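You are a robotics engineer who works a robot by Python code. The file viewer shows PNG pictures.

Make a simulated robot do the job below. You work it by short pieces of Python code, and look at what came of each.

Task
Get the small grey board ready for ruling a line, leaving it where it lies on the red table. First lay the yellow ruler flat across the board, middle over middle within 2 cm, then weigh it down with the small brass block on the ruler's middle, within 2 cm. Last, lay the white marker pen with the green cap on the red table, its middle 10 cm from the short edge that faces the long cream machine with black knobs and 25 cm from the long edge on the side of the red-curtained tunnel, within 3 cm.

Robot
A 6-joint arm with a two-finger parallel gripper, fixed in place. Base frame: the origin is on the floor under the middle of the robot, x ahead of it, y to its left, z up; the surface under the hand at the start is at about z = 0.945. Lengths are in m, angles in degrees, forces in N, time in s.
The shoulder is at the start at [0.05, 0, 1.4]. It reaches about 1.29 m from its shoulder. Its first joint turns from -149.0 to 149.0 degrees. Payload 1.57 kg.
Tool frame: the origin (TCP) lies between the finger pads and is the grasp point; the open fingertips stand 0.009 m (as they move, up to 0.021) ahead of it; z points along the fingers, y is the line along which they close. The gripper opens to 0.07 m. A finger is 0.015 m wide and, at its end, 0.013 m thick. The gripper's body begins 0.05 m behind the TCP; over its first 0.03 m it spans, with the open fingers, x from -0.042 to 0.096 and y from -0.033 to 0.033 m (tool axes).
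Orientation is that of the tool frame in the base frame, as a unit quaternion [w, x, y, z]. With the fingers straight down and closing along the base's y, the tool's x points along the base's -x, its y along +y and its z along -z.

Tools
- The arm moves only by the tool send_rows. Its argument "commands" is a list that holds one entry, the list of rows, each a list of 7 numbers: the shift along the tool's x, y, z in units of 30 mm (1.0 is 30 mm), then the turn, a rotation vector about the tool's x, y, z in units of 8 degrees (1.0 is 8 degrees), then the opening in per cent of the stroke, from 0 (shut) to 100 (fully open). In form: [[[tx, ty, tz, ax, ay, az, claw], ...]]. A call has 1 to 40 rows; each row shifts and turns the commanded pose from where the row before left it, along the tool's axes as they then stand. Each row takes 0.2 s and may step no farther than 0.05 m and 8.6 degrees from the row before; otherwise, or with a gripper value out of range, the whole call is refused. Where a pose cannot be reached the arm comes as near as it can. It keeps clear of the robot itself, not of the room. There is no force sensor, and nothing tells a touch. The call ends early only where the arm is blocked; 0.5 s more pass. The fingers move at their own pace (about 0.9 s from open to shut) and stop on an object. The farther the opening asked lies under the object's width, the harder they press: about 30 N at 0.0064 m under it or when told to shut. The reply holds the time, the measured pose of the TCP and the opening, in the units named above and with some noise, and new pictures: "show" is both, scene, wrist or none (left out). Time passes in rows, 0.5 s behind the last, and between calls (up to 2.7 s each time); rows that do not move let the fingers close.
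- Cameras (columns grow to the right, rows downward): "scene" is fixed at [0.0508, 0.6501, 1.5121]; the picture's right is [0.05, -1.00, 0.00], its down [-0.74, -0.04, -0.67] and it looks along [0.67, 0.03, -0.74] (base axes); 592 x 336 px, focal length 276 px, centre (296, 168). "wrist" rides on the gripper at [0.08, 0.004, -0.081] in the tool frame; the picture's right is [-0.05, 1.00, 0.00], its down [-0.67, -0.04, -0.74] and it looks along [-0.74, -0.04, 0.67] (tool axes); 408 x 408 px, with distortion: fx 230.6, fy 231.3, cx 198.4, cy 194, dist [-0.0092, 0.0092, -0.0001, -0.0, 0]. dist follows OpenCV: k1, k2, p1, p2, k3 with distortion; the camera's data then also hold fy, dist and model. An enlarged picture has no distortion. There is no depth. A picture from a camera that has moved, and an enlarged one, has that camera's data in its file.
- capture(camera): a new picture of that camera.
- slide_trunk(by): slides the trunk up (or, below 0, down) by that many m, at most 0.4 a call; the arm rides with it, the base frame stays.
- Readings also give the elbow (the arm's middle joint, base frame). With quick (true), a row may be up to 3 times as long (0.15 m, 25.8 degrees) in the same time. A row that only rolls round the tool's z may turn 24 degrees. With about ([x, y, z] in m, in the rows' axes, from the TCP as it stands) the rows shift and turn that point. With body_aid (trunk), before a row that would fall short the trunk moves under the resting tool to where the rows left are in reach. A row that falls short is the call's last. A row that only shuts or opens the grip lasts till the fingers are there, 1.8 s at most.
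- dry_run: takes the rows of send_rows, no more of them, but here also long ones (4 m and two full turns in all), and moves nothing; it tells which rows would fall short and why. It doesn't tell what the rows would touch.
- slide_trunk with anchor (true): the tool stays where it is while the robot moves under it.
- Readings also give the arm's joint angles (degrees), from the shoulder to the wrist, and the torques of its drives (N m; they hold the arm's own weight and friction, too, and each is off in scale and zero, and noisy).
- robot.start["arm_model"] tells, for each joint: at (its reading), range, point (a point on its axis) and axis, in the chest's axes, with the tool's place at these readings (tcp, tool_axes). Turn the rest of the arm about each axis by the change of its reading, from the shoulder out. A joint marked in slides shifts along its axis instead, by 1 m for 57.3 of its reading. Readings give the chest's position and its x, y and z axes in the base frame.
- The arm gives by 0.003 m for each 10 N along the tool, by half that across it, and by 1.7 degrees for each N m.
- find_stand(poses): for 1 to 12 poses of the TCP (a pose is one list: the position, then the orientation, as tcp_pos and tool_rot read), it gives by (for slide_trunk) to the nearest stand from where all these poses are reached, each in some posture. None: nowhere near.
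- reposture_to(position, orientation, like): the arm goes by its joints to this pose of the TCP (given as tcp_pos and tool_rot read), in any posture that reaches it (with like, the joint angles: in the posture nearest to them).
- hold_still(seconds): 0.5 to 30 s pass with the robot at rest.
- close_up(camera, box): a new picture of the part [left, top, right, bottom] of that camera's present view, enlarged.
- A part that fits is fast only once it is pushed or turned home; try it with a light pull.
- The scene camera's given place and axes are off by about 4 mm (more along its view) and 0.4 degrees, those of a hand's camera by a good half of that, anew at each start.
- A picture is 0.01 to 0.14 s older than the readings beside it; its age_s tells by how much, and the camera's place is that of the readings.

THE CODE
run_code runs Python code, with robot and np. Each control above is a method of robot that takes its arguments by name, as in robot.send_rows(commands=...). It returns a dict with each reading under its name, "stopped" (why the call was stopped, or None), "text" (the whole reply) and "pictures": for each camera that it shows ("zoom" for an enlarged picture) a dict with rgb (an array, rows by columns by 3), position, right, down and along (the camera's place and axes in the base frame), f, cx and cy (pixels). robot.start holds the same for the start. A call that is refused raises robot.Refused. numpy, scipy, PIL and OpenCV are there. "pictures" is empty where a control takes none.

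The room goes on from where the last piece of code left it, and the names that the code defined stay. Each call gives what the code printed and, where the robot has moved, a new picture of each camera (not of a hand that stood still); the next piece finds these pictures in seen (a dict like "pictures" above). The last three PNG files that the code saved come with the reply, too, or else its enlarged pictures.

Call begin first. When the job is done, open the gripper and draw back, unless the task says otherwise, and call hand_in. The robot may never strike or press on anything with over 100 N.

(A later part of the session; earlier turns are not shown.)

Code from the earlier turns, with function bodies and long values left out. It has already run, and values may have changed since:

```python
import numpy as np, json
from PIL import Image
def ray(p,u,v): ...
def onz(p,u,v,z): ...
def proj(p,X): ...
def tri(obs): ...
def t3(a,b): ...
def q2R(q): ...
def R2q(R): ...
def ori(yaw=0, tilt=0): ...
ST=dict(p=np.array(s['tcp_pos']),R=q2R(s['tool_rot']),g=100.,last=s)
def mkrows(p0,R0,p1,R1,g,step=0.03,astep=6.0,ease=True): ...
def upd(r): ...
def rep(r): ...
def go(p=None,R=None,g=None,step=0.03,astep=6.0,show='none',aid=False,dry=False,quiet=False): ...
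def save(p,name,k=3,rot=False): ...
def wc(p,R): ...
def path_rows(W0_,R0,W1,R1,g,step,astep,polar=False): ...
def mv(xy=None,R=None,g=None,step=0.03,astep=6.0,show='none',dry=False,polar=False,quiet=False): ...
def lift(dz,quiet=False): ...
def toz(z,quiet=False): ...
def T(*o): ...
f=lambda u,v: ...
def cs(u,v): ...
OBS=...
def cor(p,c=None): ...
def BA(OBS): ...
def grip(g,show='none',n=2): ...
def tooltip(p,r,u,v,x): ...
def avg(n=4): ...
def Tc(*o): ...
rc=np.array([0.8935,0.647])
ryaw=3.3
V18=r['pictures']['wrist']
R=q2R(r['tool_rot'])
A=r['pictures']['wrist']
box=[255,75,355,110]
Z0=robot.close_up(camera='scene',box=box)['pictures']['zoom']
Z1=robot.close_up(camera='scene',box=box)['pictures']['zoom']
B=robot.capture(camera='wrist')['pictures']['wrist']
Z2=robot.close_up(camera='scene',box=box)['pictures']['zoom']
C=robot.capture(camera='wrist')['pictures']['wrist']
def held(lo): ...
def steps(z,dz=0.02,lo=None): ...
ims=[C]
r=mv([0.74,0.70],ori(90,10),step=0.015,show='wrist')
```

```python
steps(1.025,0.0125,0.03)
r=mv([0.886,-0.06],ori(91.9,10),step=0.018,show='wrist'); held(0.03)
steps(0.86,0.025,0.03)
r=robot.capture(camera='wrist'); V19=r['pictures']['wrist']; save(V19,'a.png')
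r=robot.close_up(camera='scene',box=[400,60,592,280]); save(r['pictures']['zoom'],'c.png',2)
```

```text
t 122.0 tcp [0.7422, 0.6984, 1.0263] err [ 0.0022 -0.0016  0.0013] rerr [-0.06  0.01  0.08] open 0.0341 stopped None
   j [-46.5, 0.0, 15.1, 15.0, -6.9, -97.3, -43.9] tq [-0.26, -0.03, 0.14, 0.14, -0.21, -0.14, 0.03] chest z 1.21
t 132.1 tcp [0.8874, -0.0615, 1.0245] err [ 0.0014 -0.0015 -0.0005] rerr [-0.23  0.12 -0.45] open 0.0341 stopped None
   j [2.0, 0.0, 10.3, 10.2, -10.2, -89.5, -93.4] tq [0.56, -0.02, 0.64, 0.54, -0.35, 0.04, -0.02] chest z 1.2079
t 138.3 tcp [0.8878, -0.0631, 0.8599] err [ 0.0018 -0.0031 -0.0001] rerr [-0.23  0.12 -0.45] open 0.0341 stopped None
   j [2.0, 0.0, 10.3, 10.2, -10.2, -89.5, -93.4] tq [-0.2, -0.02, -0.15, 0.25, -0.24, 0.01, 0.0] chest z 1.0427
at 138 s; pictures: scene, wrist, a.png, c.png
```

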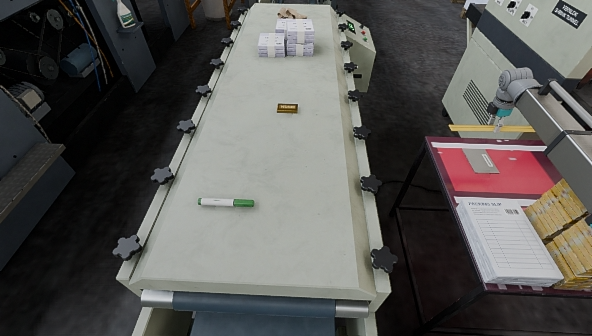

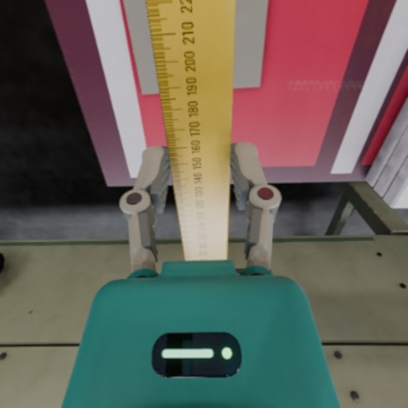

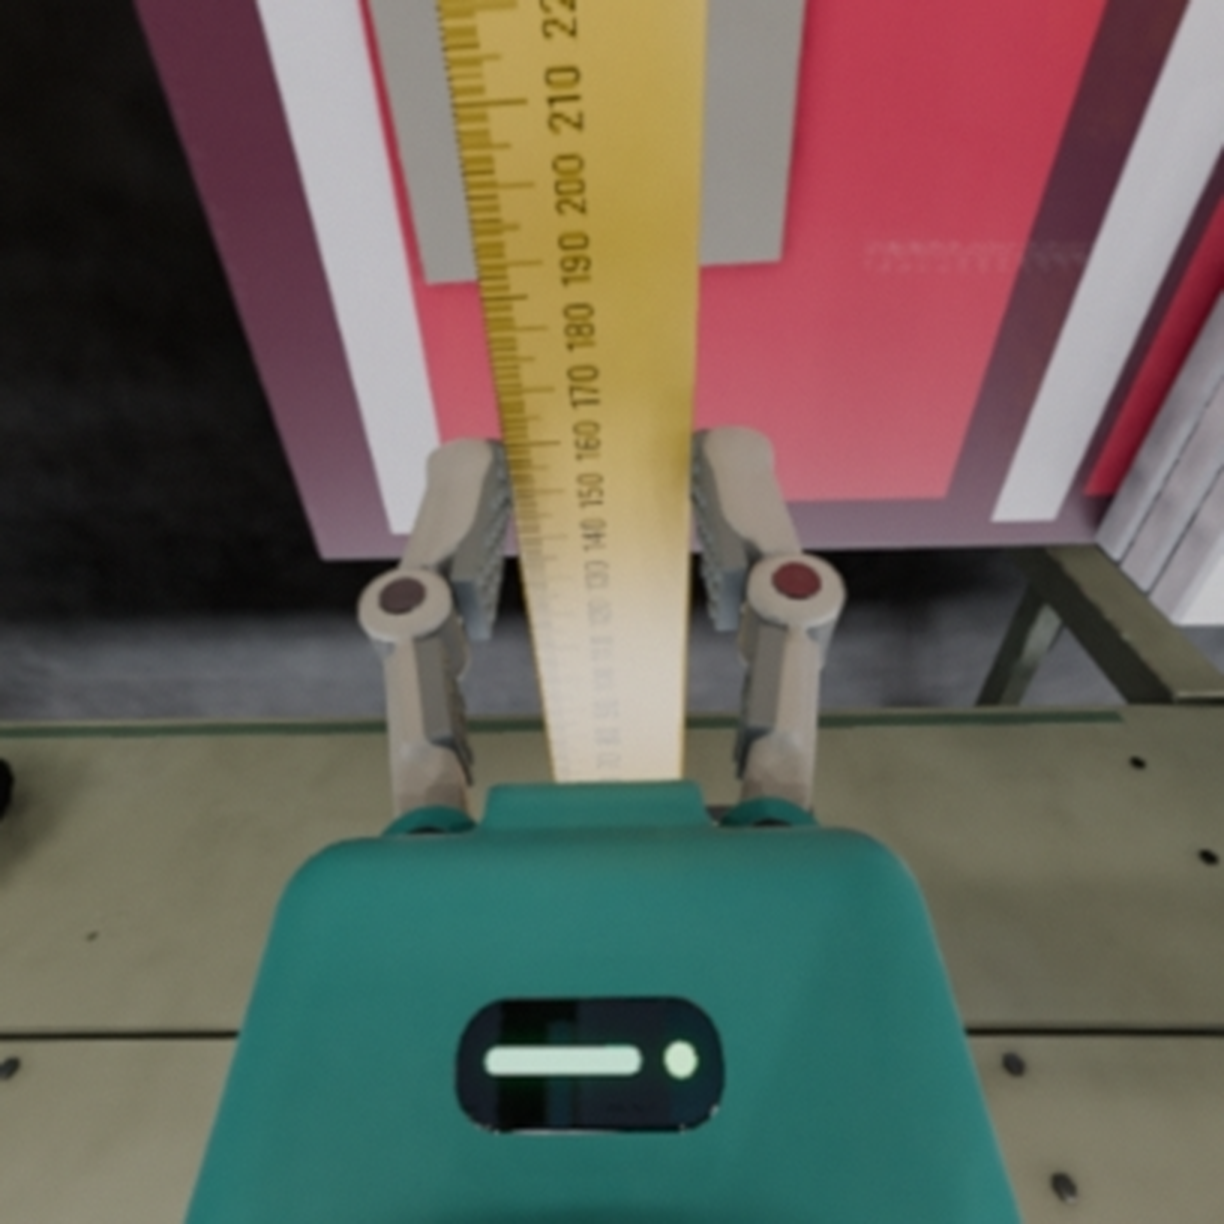

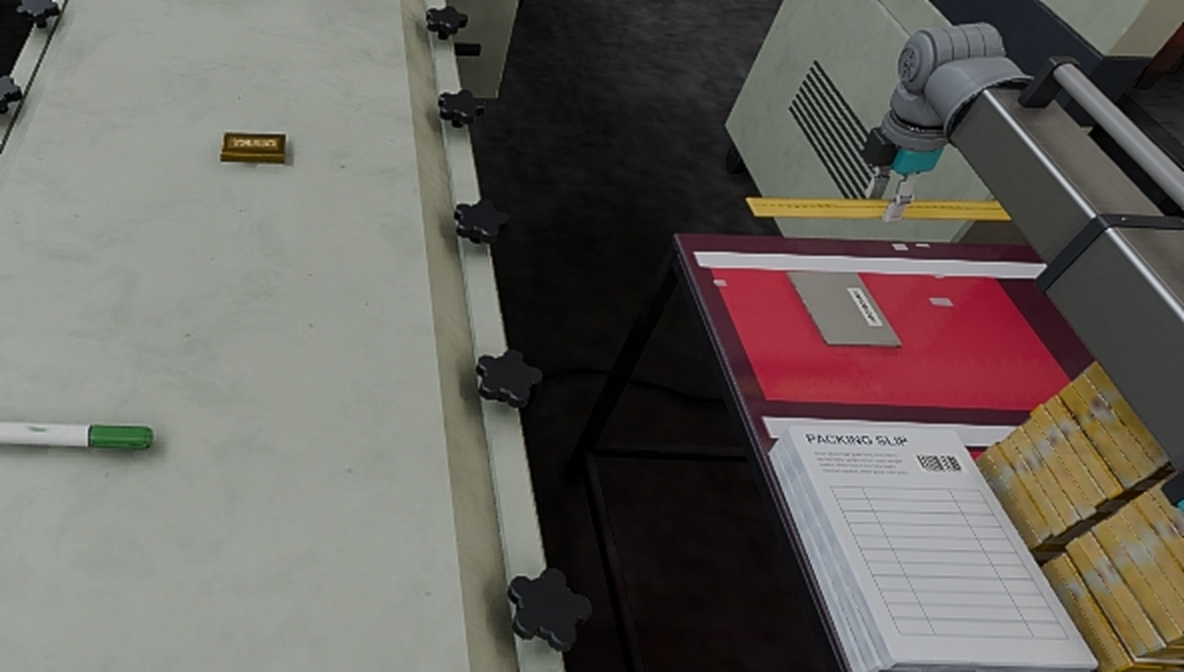

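```python
OBS['b4'].append((V19,427,284));OBS['b1'].append((V19,781,260));OBS['corner'].append((V19,322,560));OBS['redc'].append((V19,945,497))
CAL,PT=BA(OBS)
for k in ('b1','b2','b3','b4','corner','redc','mark3'): print(k,PT[k])
steps(0.75,0.025,0.03)
r=mv([0.886,-0.085],step=0.01,show='wrist'); V20=r['pictures']['wrist']; save(V20,'a.png')
r=robot.close_up(camera='scene',box=[420,110,592,260]); save(r['pictures']['zoom'],'c.png',2)
```

```text
cal [ 0.135  -0.2441 -0.0681] [ 0.0003  0.001  -0.0016] rms 0.4551736223351266
b1 [ 0.816  -0.0585  0.6635]
b2 [ 0.8201 -0.1582  0.6634]
b3 [ 0.9574 -0.154   0.6648]
b4 [ 0.9553 -0.0537  0.665 ]
corner [1.0369 0.0841 0.6595]
redc [0.7207 0.0524 0.6592]
mark3 [0.9314 0.0468 0.6605]
t 142.6 tcp [0.8877, -0.0622, 0.7477] err [ 0.0017 -0.0022 -0.0023] rerr [-0.23  0.14 -0.29] open 0.0341 stopped None
   j [2.0, 0.0, 10.3, 10.2, -10.2, -89.5, -93.4] tq [-0.05, -0.04, 0.12, 0.16, -0.26, -0.01, 0.0] chest z 0.9316
t 144.3 tcp [0.8883, -0.0869, 0.7492] err [ 0.0023 -0.0019 -0.0008] rerr [-0.06  0.13 -0.37] open 0.0341 stopped None
   j [3.7, 0.0, 10.3, 10.2, -10.2, -89.2, -95.1] tq [-0.45, -0.01, -0.12, -0.22, -0.26, 0.02, 0.0] chest z 0.9321
at 144 s; pictures: scene, wrist, a.png, c.png
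```

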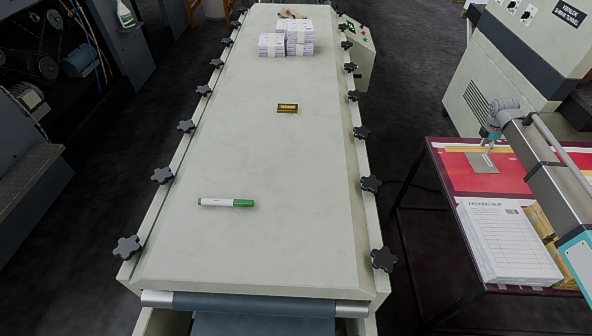

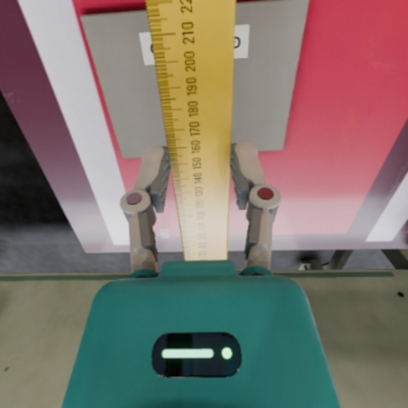

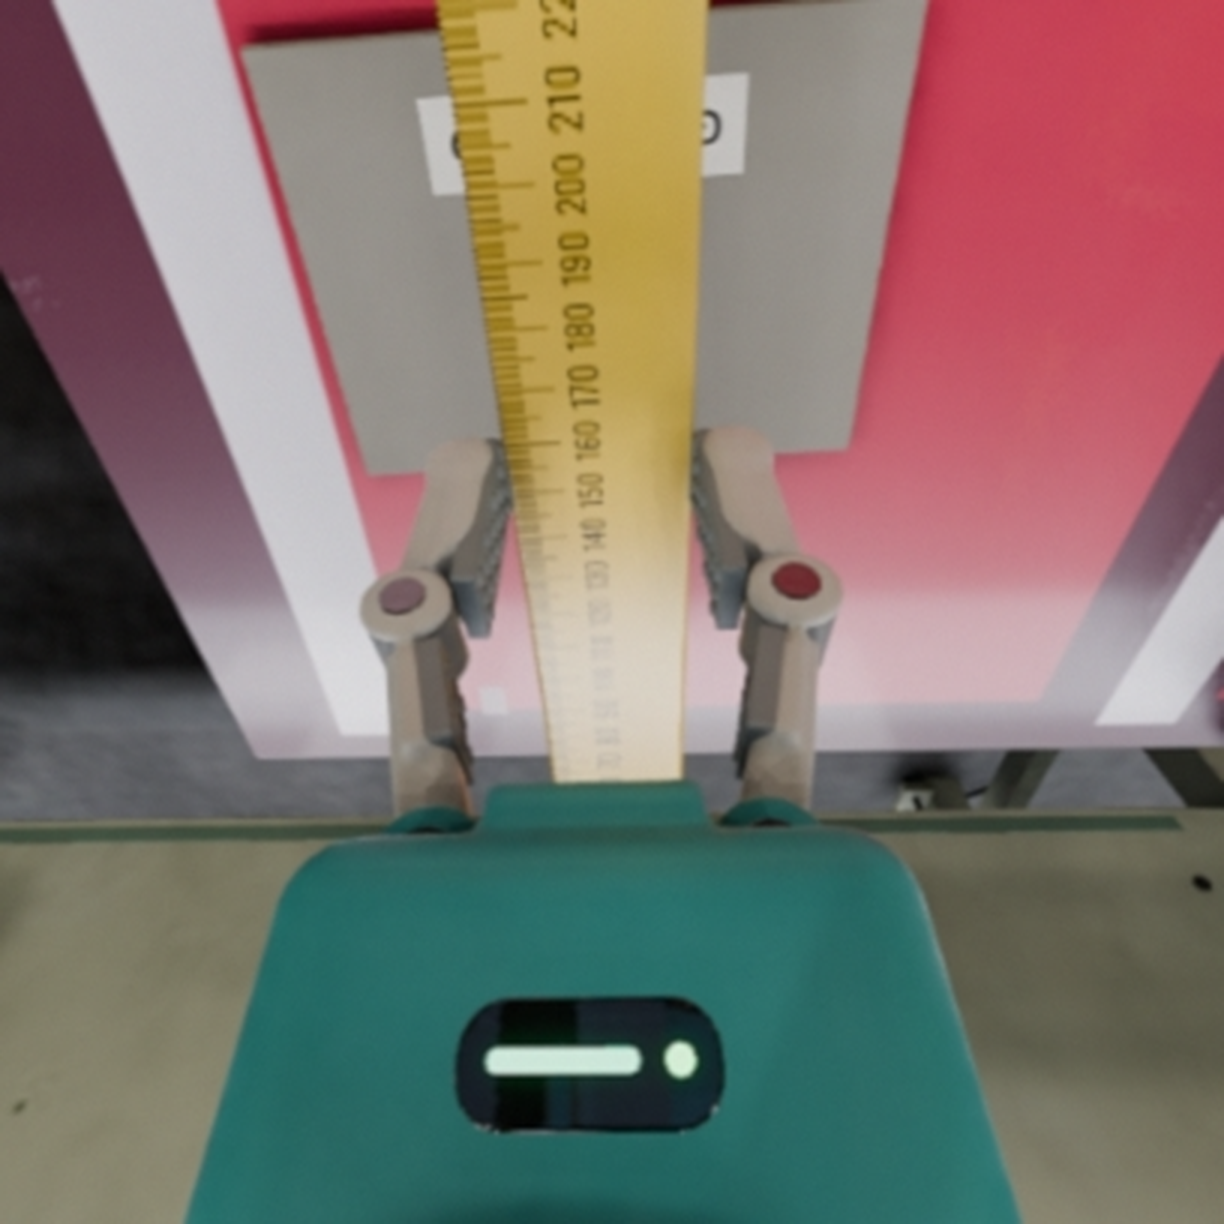

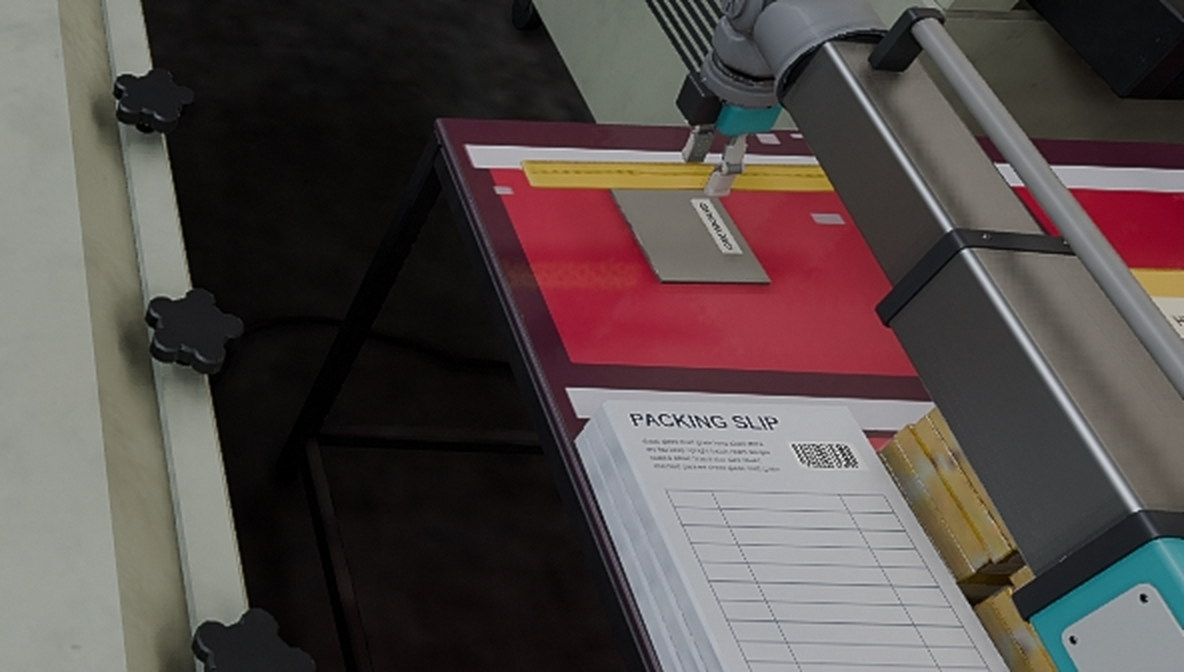

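```python
OBS['b4'].append((V20,369,476));OBS['b1'].append((V20,848,449));OBS['b3'].append((V20,244,48));OBS['corner'].append((V20,255,758));OBS['redc'].append((V20,1040,699));OBS['mark3'].append((V20,494,701))
CAL,PT=BA(OBS)
for k in ('b1','b2','b3','b4','corner','redc','mark3','spotA'): print(k,PT[k])
bc=np.mean([PT[k] for k in ('b1','b2','b3','b4')],axis=0); print('board',bc)
# ruler middle in the tool frame: 150 mark
r=ST['last']; R=q2R(r['tool_rot']); zt=r['tcp_pos'][2]-0.0185
for uv in [(520,490),(692,483),(439,2),(707,2),(553,778),(683,778)]: print(onz(cor(V20),uv[0]/3,uv[1]/3,zt)-r['tcp_pos'])
mv([bc[0]-0.002,bc[1]],step=0.007); held(0.03)
steps(0.697,0.02,0.03)
r=robot.capture(camera='wrist'); V21=r['pictures']['wrist']; save(V21,'a.png')
r=robot.close_up(camera='scene',box=[435,130,535,190]); save(r['pictures']['zoom'],'c.png',2)
```

```text
cal [ 0.0998 -0.2573 -0.0766] [ 0.0004  0.0008 -0.0015] rms 0.45431001174752994
b1 [ 0.8162 -0.0586  0.6635]
b2 [ 0.8202 -0.1581  0.6639]
b3 [ 0.9579 -0.1536  0.6658]
b4 [ 0.9553 -0.0539  0.6653]
corner [1.0376 0.0838 0.6593]
redc [0.7206 0.052  0.6593]
mark3 [0.9311 0.0469 0.6615]
spotA [0.7966 0.6058 0.9448]
board [ 0.8874 -0.106   0.6646]
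[ 0.0129  0.0007 -0.0185]
[-0.0194 -0.0002 -0.0185]
[ 0.0164 -0.0699 -0.0185]
[-0.0173 -0.069  -0.0185]
[ 0.0125  0.0886 -0.0185]
[-0.0221  0.0889 -0.0185]
t 145.8 tcp [0.8861, -0.1077, 0.7488] err [ 0.0007 -0.0017 -0.0012] rerr [-0.06  0.13 -0.37] open 0.0341 stopped None
   j [5.1, 0.0, 10.3, 10.3, -10.2, -89.0, -96.5] tq [-0.15, 0.01, -0.47, 0.16, -0.28, -0.02, 0.0] chest z 0.932
t 148.4 tcp [0.8869, -0.1073, 0.6967] err [ 0.0015 -0.0013 -0.0003] rerr [-0.06  0.13 -0.37] open 0.0341 stopped None
   j [5.1, 0.0, 10.4, 10.3, -10.2, -89.0, -96.5] tq [-0.33, 0.0, 0.11, 0.16, -0.26, 0.04, 0.0] chest z 0.8799
at 148 s; pictures: scene, wrist, a.png, c.png
```

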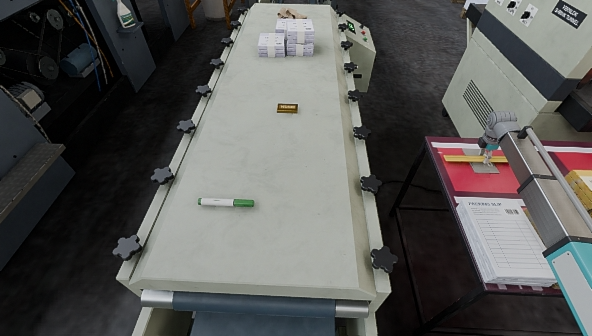

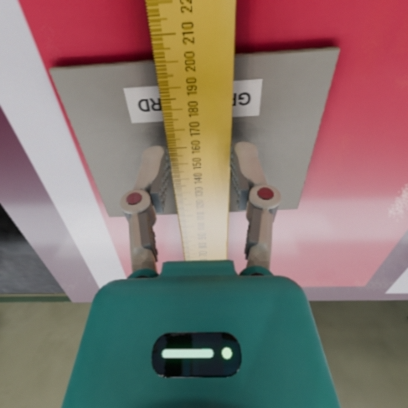

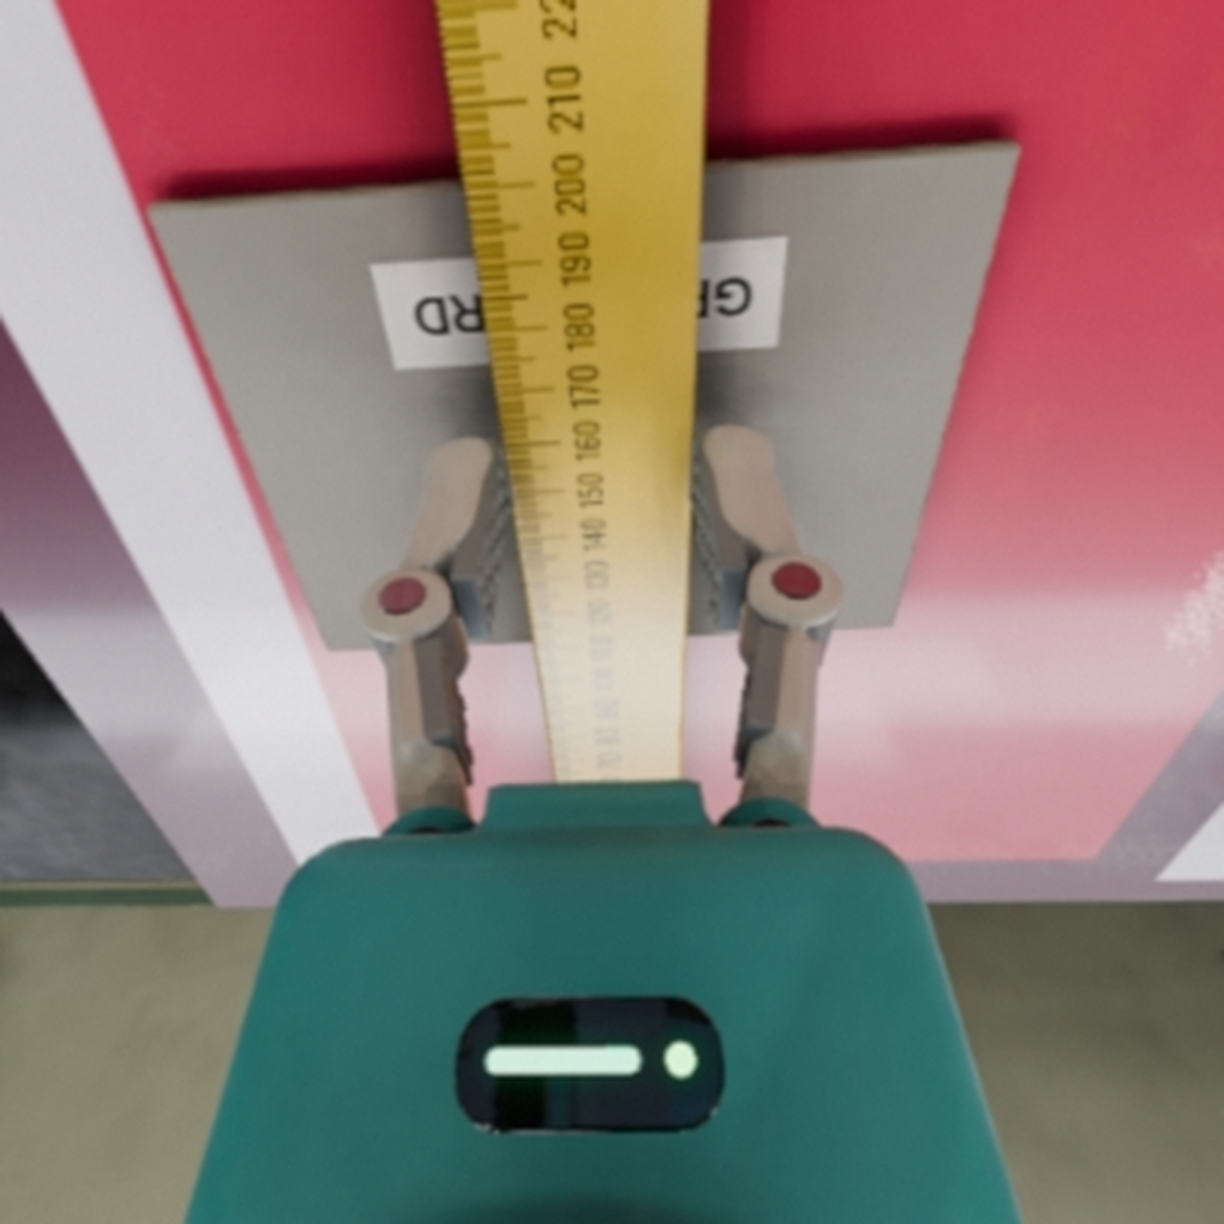

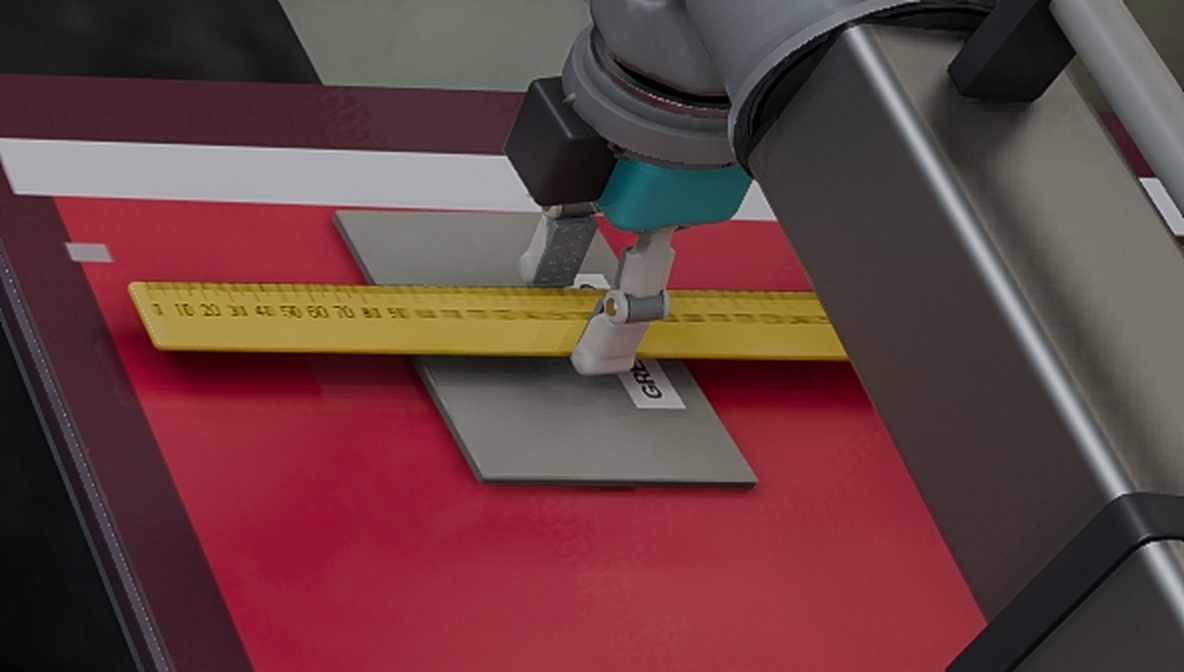

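```python
OBS['b3'].append((V21,149,208));OBS['b2'].append((V21,1020,149));OBS['b1'].append((V21,893,626));OBS['b4'].append((V21,329,650))
CAL,PT=BA(OBS)
for k in ('b1','b2','b3','b4'): print(k,PT[k])
bz=np.mean([PT[k][2] for k in ('b1','b2','b3','b4')])
bb=np.array([onz(cor(V21),u/3,v/3,bz) for u,v in [(149,208),(1020,149),(893,626),(329,650)]]); print(bb,bb.mean(0))
zt=0.6967-0.0175
e=[onz(cor(V21),u/3,v/3,zt) for u,v in [(511,493),(692,484)]]; print(e,np.mean(e,0))
dlt=(bb.mean(0)-np.mean(e,0))[:2]; print('delta',dlt)
mv(ST['p'][:2]+dlt)
for z in (0.690,0.688,0.6868):
    toz(z)
r=robot.capture(camera='wrist'); V22=r['pictures']['wrist']; save(V22,'a.png')
r=robot.close_up(camera='scene',box=[435,130,535,190]); save(r['pictures']['zoom'],'c.png',2)
```

```text
cal [ 0.0915 -0.2681 -0.0892] [ 0.0005  0.0006 -0.0014] rms 0.453725438588358
b1 [ 0.8161 -0.0587  0.6635]
b2 [ 0.82   -0.1579  0.6644]
b3 [ 0.9579 -0.1536  0.6665]
b4 [ 0.9556 -0.0539  0.6647]
[[ 0.9592 -0.1534  0.6648]
 [ 0.8202 -0.1579  0.6648]
 [ 0.8167 -0.0598  0.6648]
 [ 0.9558 -0.0543  0.6648]] [ 0.888  -0.1063  0.6648]
[array([ 0.9029, -0.107 ,  0.6792]), array([ 0.8693, -0.1082,  0.6792])] [ 0.8861 -0.1076  0.6792]
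delta [0.0019 0.0013]
t 149.2 tcp [0.8884, -0.1085, 0.6963] err [ 0.0011 -0.0037 -0.0007] rerr [-0.06  0.13 -0.37] open 0.0341 stopped None
   j [5.0, 0.0, 10.4, 10.3, -10.2, -89.0, -96.4] tq [-0.02, -0.01, -0.31, 0.2, -0.25, 0.02, 0.0] chest z 0.8794
t 149.8 tcp [0.889, -0.1063, 0.69] err [ 0.0017 -0.0015  0.    ] rerr [-0.06  0.13 -0.37] open 0.0341 stopped None
   j [5.0, 0.0, 10.4, 10.3, -10.2, -89.0, -96.4] tq [-0.02, -0.01, -0.01, 0.08, -0.19, 0.04, -0.01] chest z 0.8731
t 150.4 tcp [0.8903, -0.1076, 0.6877] err [ 0.003  -0.0028 -0.0003] rerr [-0.06  0.13 -0.37] open 0.0341 stopped None
   j [5.0, 0.0, 10.4, 10.3, -10.2, -89.0, -96.4] tq [-0.21, -0.01, 0.2, 0.14, -0.3, 0.01, 0.0] chest z 0.8711
t 151.1 tcp [0.8897, -0.1065, 0.6867] err [ 0.0024 -0.0017 -0.0001] rerr [-0.06  0.13 -0.37] open 0.0341 stopped None
   j [5.0, 0.0, 10.4, 10.3, -10.2, -89.0, -96.4] tq [0.24, -0.01, -0.35, -0.11, -0.22, 0.04, -0.02] chest z 0.8691
at 151 s; pictures: scene, wrist, a.png, c.png
```

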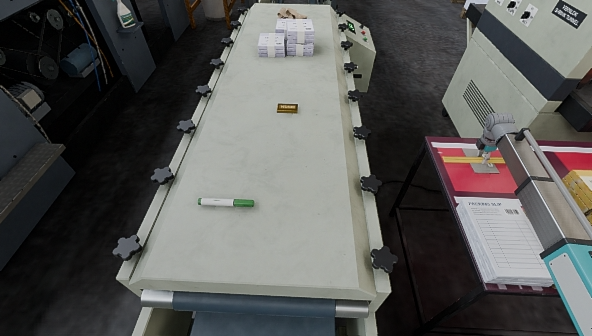

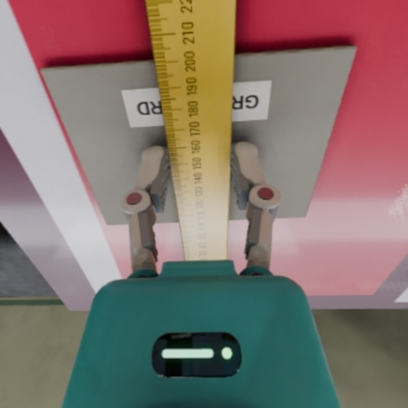

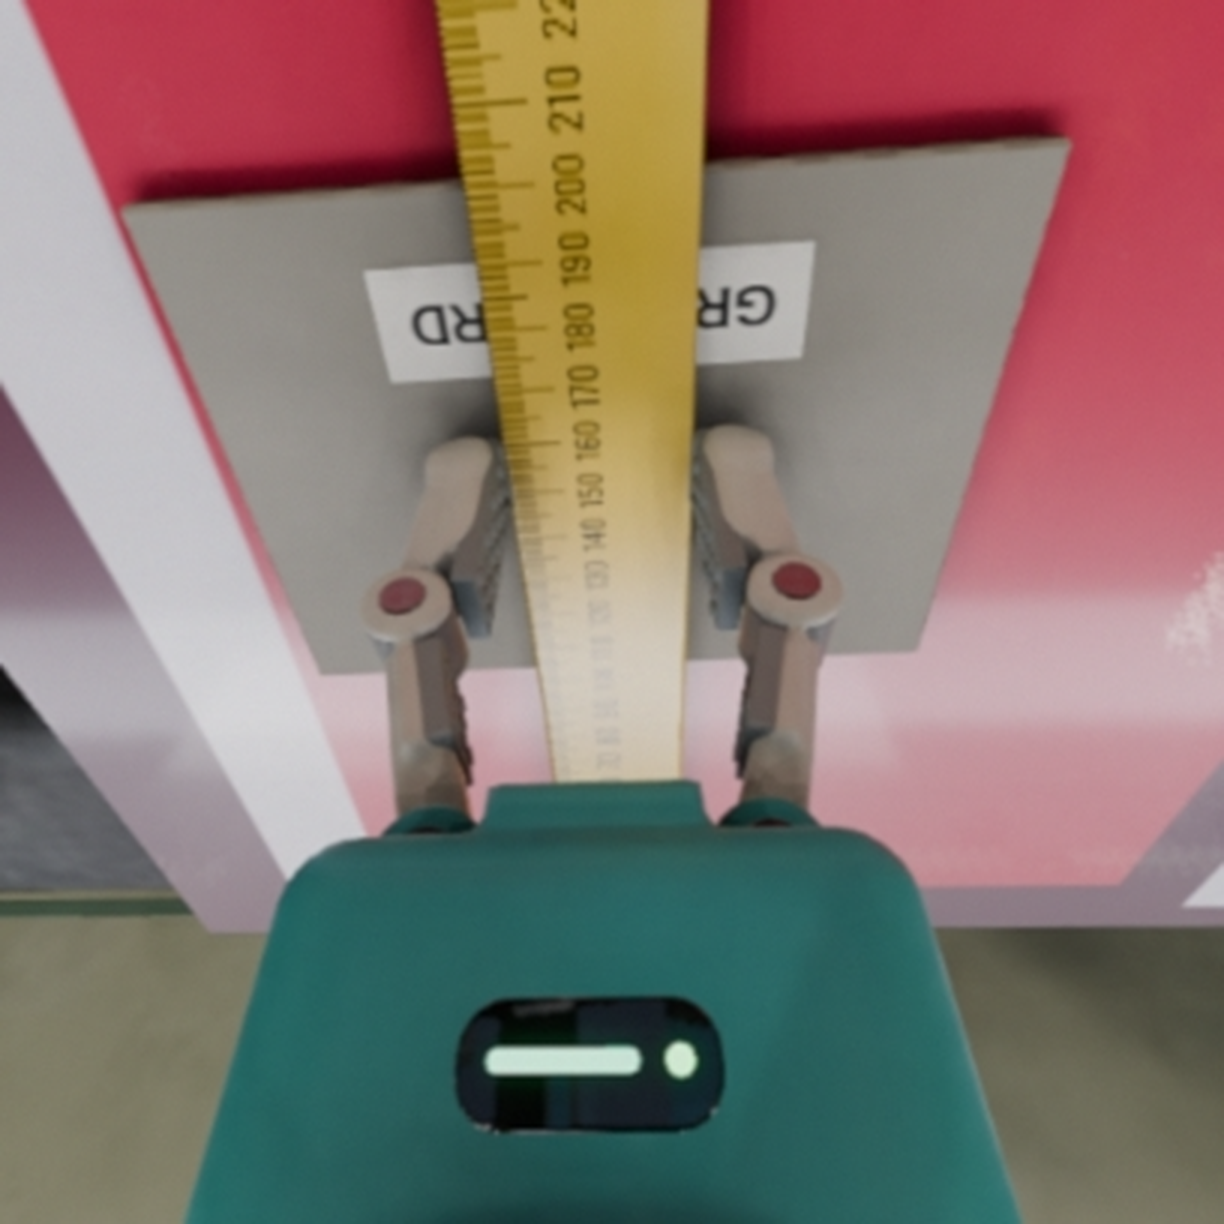

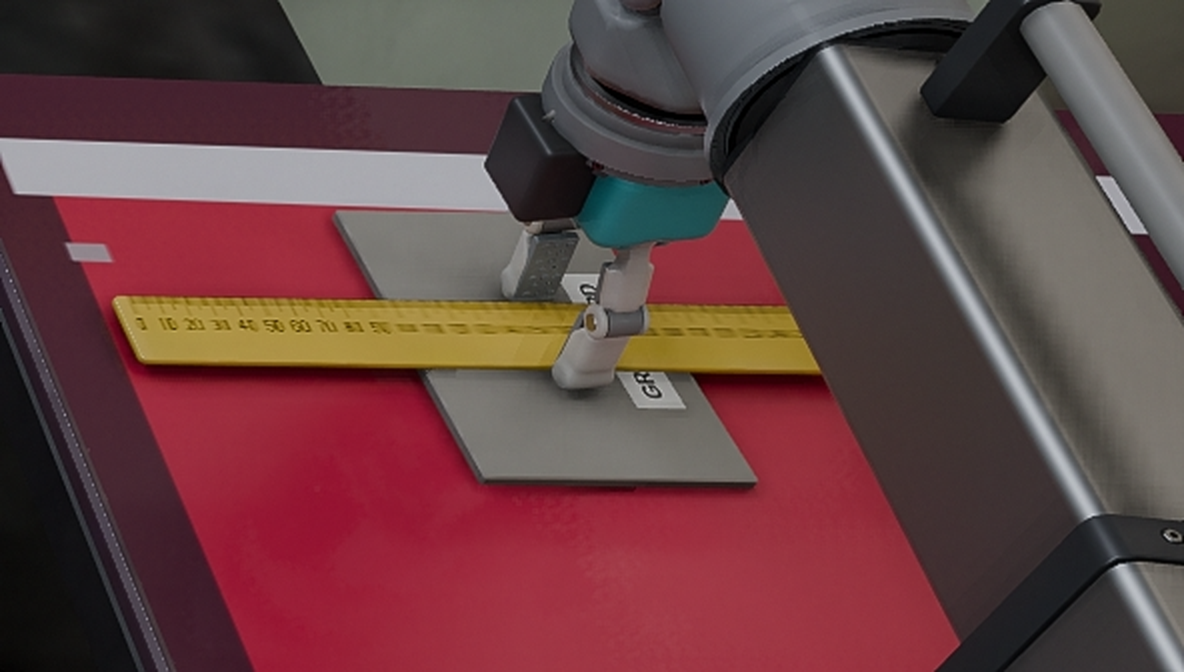

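```python
toz(0.686)
r=ST['last']
if r['joint torques'][4]<-0.15: toz(0.6853)
grip(58,n=2)
grip(75,n=2)
toz(0.72); toz(0.80)
r=mv([0.886,-0.085],g=100,show='wrist'); V23=r['pictures']['wrist']; save(V23,'a.png')
r=robot.close_up(camera='scene',box=[435,130,555,195]); save(r['pictures']['zoom'],'c.png',2)
```

```text
t 151.5 tcp [0.8897, -0.1066, 0.6869] err [ 0.0024 -0.0018  0.0009] rerr [-0.06  0.13 -0.37] open 0.0341 stopped None
   j [5.0, 0.0, 10.4, 10.3, -10.2, -89.0, -96.4] tq [-0.1, -0.03, -0.27, 0.0, -0.25, 0.03, -0.02] chest z 0.8692
t 152.0 tcp [0.8897, -0.1066, 0.6863] err [ 0.0024 -0.0018  0.001 ] rerr [-0.23 -0.04 -0.43] open 0.0341 stopped None
   j [5.0, 0.0, 10.4, 10.3, -10.1, -88.9, -96.4] tq [-0.62, -0.03, -0.44, -0.38, 0.02, -0.21, -0.01] chest z 0.8694
t 152.8 tcp [0.8892, -0.1068, 0.6839] err [ 0.0019 -0.002  -0.0014] rerr [-0.22 -0.   -0.03] open 0.0411 stopped None
   j [5.0, 0.0, 10.4, 10.3, -10.1, -88.8, -96.8] tq [-0.38, -0.01, 0.7, 0.24, -0.23, 0.13, -0.05] chest z 0.868
t 153.6 tcp [0.8884, -0.1059, 0.6848] err [ 0.0011 -0.0011 -0.0005] rerr [-0.22 -0.   -0.03] open 0.0521 stopped None
   j [5.0, 0.0, 10.4, 10.3, -10.1, -88.8, -96.8] tq [0.05, -0.02, -0.04, 0.01, -0.25, 0.02, 0.0] chest z 0.8677
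t 154.7 tcp [0.8893, -0.1062, 0.7189] err [ 0.002  -0.0014 -0.0011] rerr [-0.22 -0.   -0.03] open 0.0521 stopped None
   j [5.0, 0.0, 10.4, 10.3, -10.1, -88.8, -96.8] tq [-0.29, 0.01, -0.29, 0.05, -0.29, 0.04, 0.0] chest z 0.9036
t 156.1 tcp [0.8881, -0.1068, 0.7996] err [ 0.0008 -0.002  -0.0004] rerr [-0.06  0.   -0.03] open 0.0521 stopped None
   j [5.0, 0.0, 10.4, 10.3, -10.1, -88.8, -96.8] tq [-0.01, -0.02, -0.02, 0.18, -0.31, 0.02, 0.0] chest z 0.9826
t 157.3 tcp [0.8888, -0.0844, 0.7983] err [ 0.0028  0.0006 -0.0017] rerr [-0.06  0.   -0.03] open 0.0699 stopped None
   j [3.6, 0.0, 10.3, 10.2, -10.1, -89.1, -95.4] tq [0.2, -0.03, 0.05, 0.08, -0.24, 0.03, 0.0] chest z 0.9822
at 157 s; pictures: scene, wrist, a.png, c.png
```

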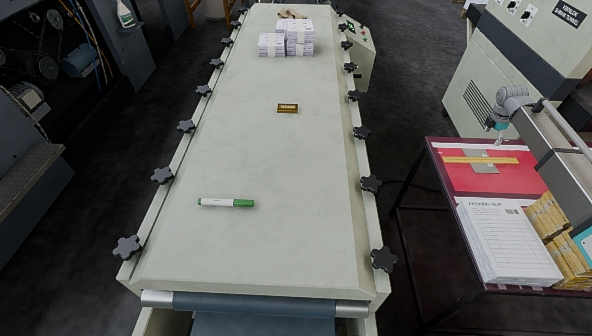

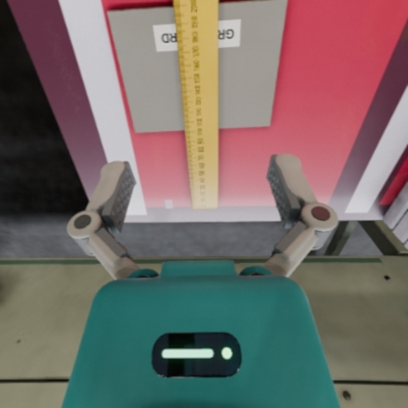

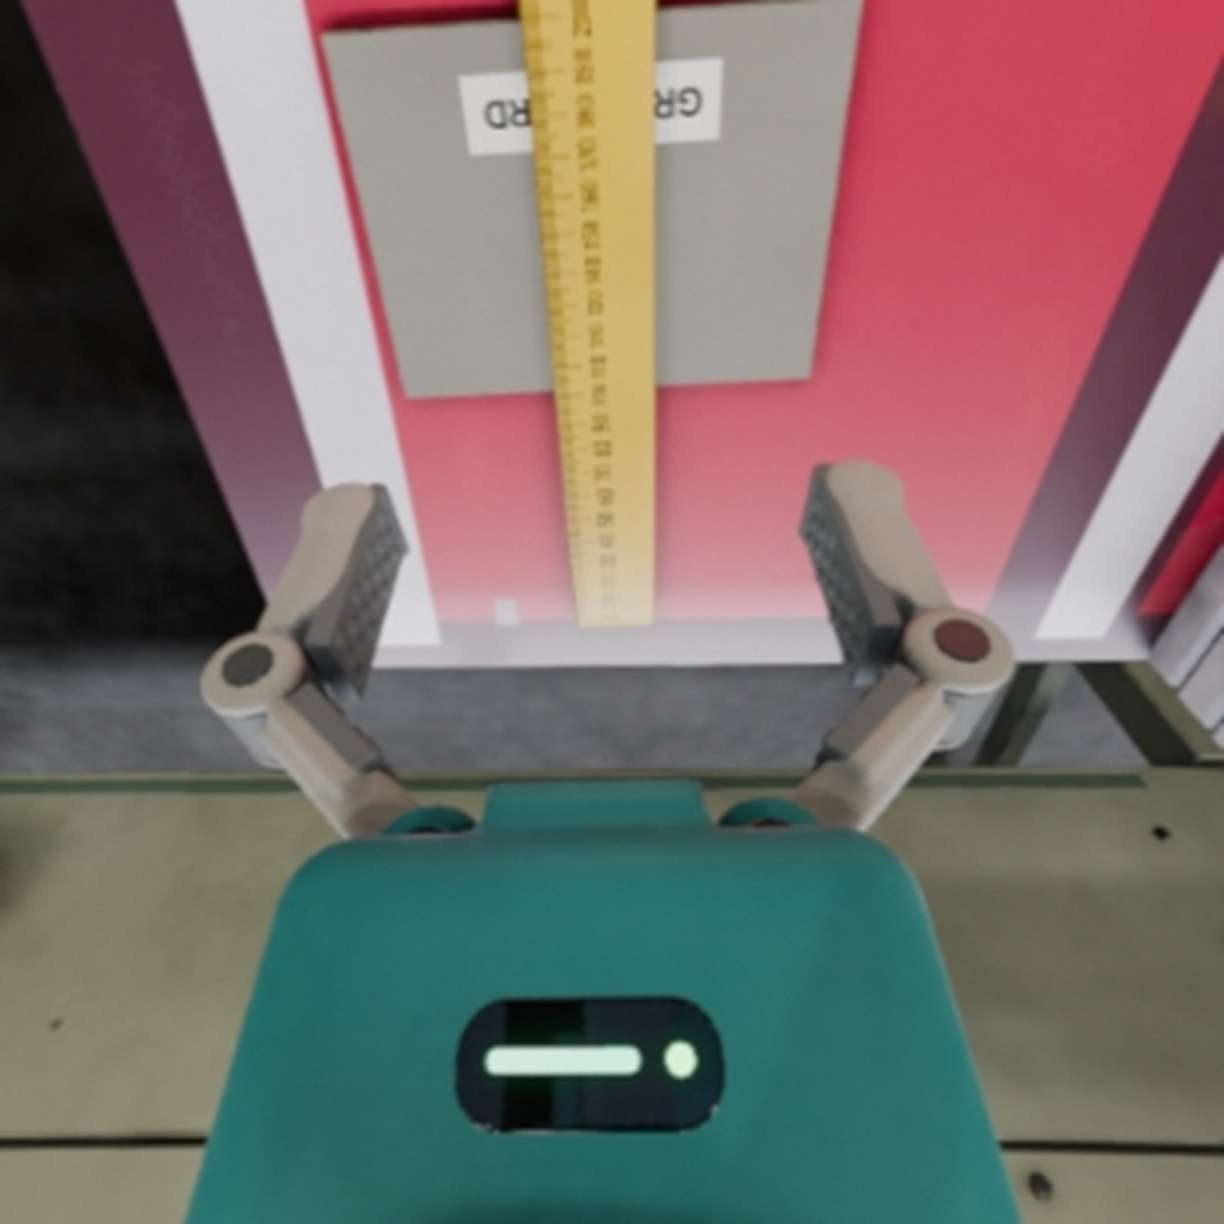

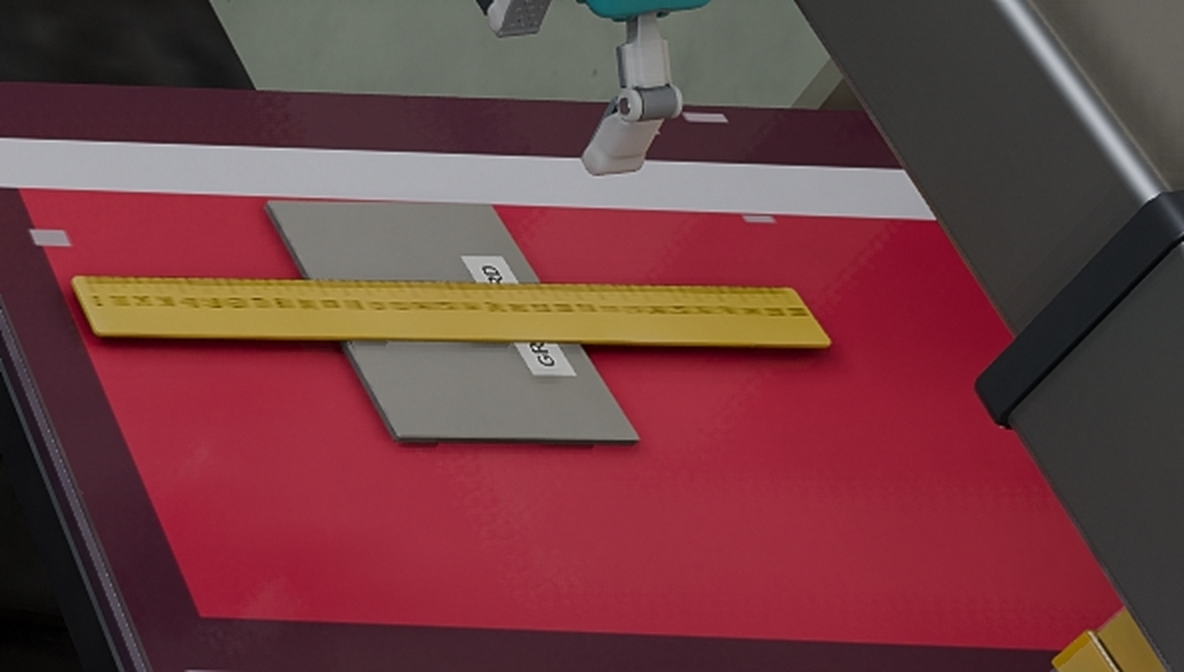

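```python
toz(1.05)
mv([0.816,0.7085],ori(90,10),g=80,step=0.04)
toz(0.985)
r=robot.capture(camera='wrist'); V24=r['pictures']['wrist']; save(V24,'a.png')
r=robot.close_up(camera='scene',box=[255,80,325,125]); save(r['pictures']['zoom'],'c.png',2)
```

```text
t 160.5 tcp [0.8884, -0.0855, 1.05] err [ 0.0024 -0.0005  0.    ] rerr [-0.06  0.   -0.03] open 0.0699 stopped None
   j [3.6, 0.0, 10.3, 10.2, -10.0, -89.1, -95.5] tq [-0.43, -0.01, 0.04, -0.05, -0.32, 0.02, 0.01] chest z 1.2334
t 163.9 tcp [0.8435, 0.4488, 1.0488] err [ 0.0275 -0.2597 -0.0012] rerr [ 0.02 -0.05  0.41] open 0.0561 stopped None
   j [-31.3, 0.0, 12.8, 12.8, -8.6, -95.1, -59.5] tq [0.22, -0.02, -0.15, -0.13, -0.13, -0.04, -0.05] chest z 1.2329
t 165.2 tcp [0.8422, 0.4482, 0.9849] err [ 0.0262 -0.2603 -0.0001] rerr [ 0.02 -0.05  0.41] open 0.0561 stopped None
   j [-31.3, 0.0, 12.8, 12.8, -8.6, -95.1, -59.5] tq [0.28, -0.03, -0.14, -0.17, -0.15, -0.04, -0.03] chest z 1.1676
at 165 s; pictures: scene, wrist, a.png, c.png
```

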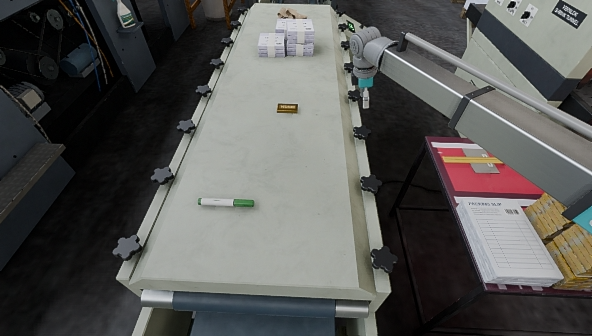

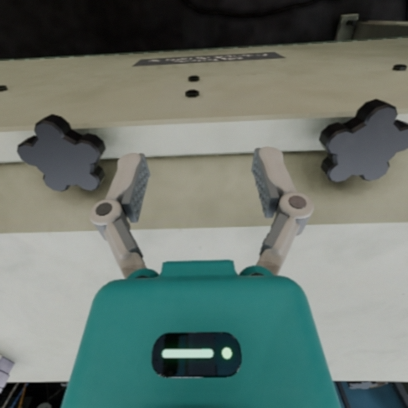

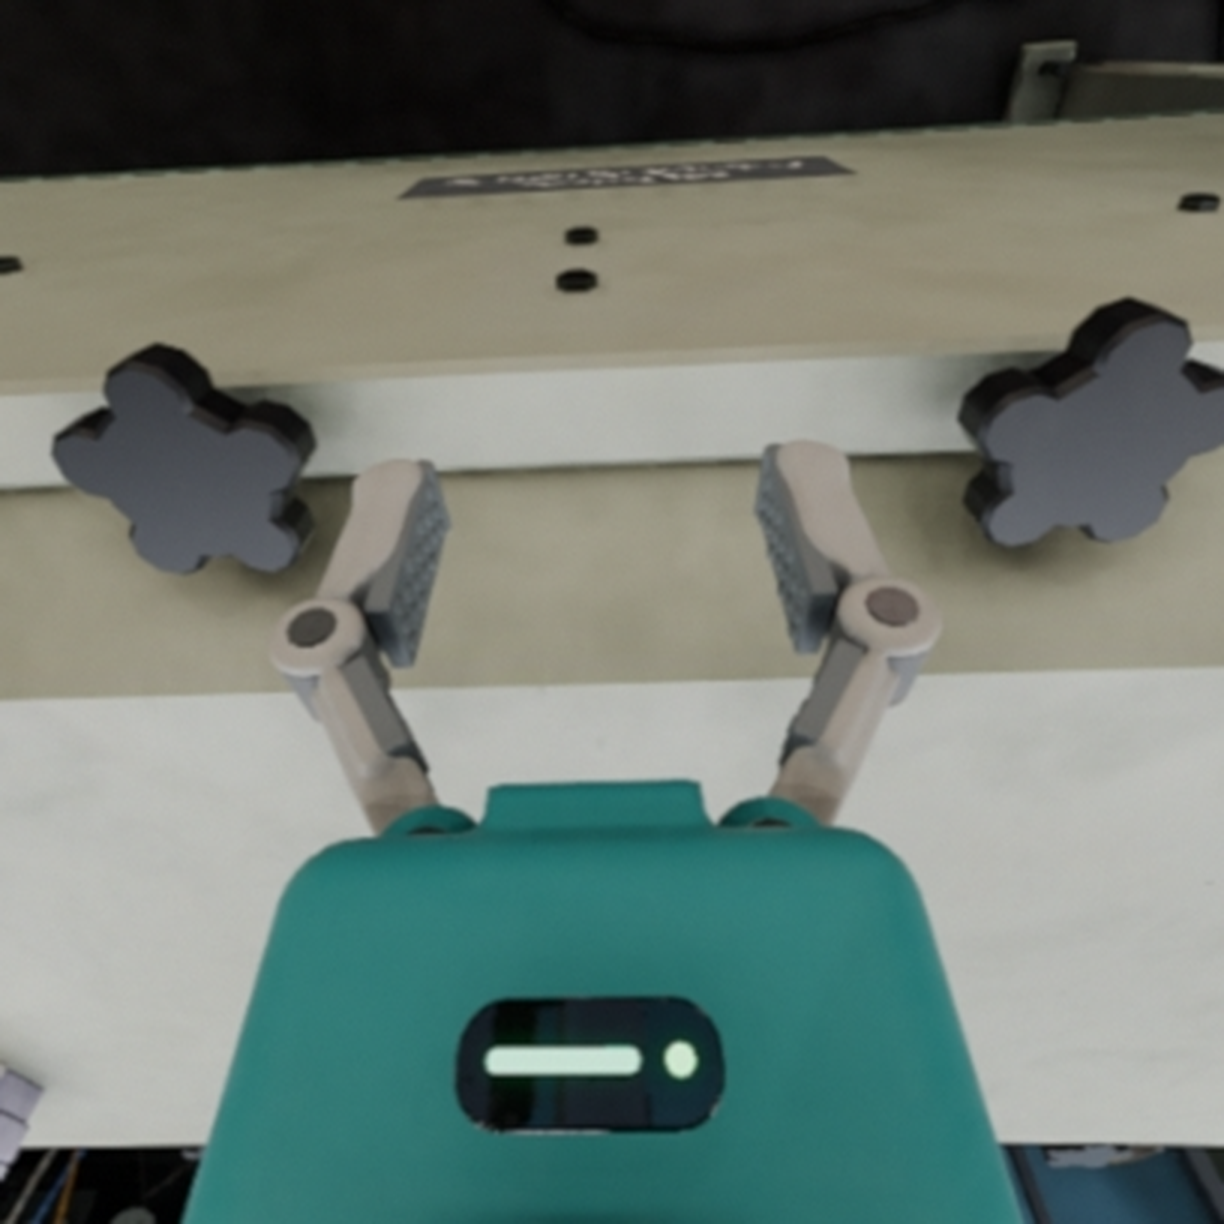

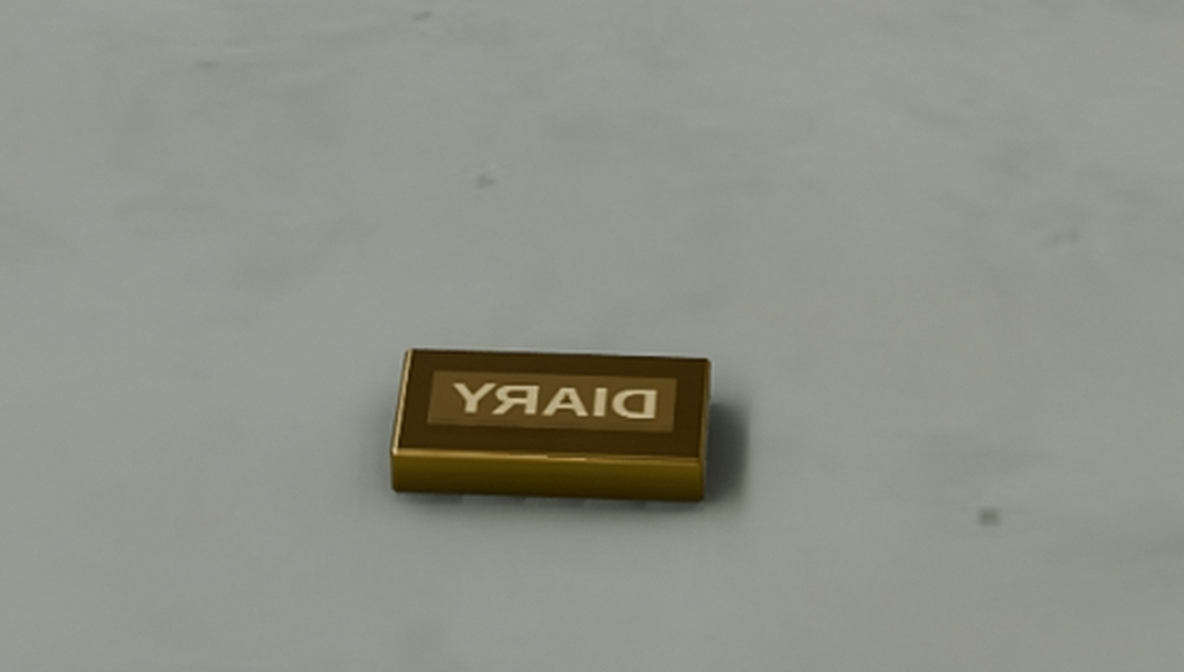

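```python
print(ST['last']['text'])
def sync():
    r=ST['last']; ST['p']=np.array(r['tcp_pos']); ST['R']=q2R(r['tool_rot'])
_mv=mv
def mv(*a,**k):
    r=_mv(*a,**k)
    if r is not None and (np.linalg.norm(np.array(r['tcp_pos'])-ST['p'])>0.008 or r['stopped']):
        print(r['text']); sync(); raise RuntimeError('move fell short')
    return r
ST['p'][:2]=ST['last']['tcp_pos'][:2]
toz(1.05); sync()
mv([0.8175,0.7068],ori(90,10),g=80,step=0.025,dry=True)
r=mv([0.8175,0.7068],ori(90,10),g=80,step=0.025); print(r['text'])
```

```text
clock: 165.2
tcp_pos: [0.8422, 0.4482, 0.9849]
tool_rot: [0.061, 0.707, -0.702, 0.062]
opening: 0.0561
joint angles: [-31.3, 0.0, 12.8, 12.8, -8.6, -95.1, -59.5]
joint torques: [0.28, -0.03, -0.14, -0.17, -0.15, -0.04, -0.03]
elbow: [0.7549, 0.4301, 1.1654]
trunk travel left (down, up): [-0.663, 0.307]
chest position: [0.0001, -0.0003, 1.1676]
chest axes: [[1.0, 0.0, -0.0001], [0.0, 1.0, -0.0001], [0.0001, 0.0001, 1.0]]
t 166.5 tcp [0.8434, 0.449, 1.0501] err [0.0012 0.0008 0.0001] rerr [ 0.18 -0.05  0.41] open 0.0561 stopped None
   j [-31.3, 0.0, 12.8, 12.8, -8.5, -95.1, -59.5] tq [0.18, 0.0, -0.14, -0.11, -0.24, -0.17, -0.01] chest z 1.2334
dry 13 [0.8175 0.7068 1.0502] every row is in reach
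t 169.4 tcp [0.8167, 0.7087, 1.0486] err [-0.0008  0.0019 -0.0016] rerr [-0.15 -0.08  0.01] open 0.0561 stopped None
   j [-44.0, 0.0, 16.8, 16.8, -7.3, -97.0, -46.3] tq [0.14, -0.02, -0.56, -0.34, -0.1, -0.09, -0.02] chest z 1.2333
clock: 169.4
tcp_pos: [0.8167, 0.7087, 1.0486]
tool_rot: [0.062, 0.704, -0.704, 0.063]
opening: 0.0561
joint angles: [-44.0, 0.0, 16.8, 16.8, -7.3, -97.0, -46.3]
joint torques: [0.14, -0.02, -0.56, -0.34, -0.1, -0.09, -0.02]
elbow: [0.7472, 0.6712, 1.2356]
joints allow a turn about the tool's z of: [210.0, -120.0]
trunk travel left (down, up): [-0.728, 0.242]
chest position: [0.0007, -0.0015, 1.2333]
chest axes: [[1.0, 0.0, -0.0002], [0.0, 1.0, -0.0001], [0.0002, 0.0001, 1.0]]
at 169 s; pictures: scene, wrist
```

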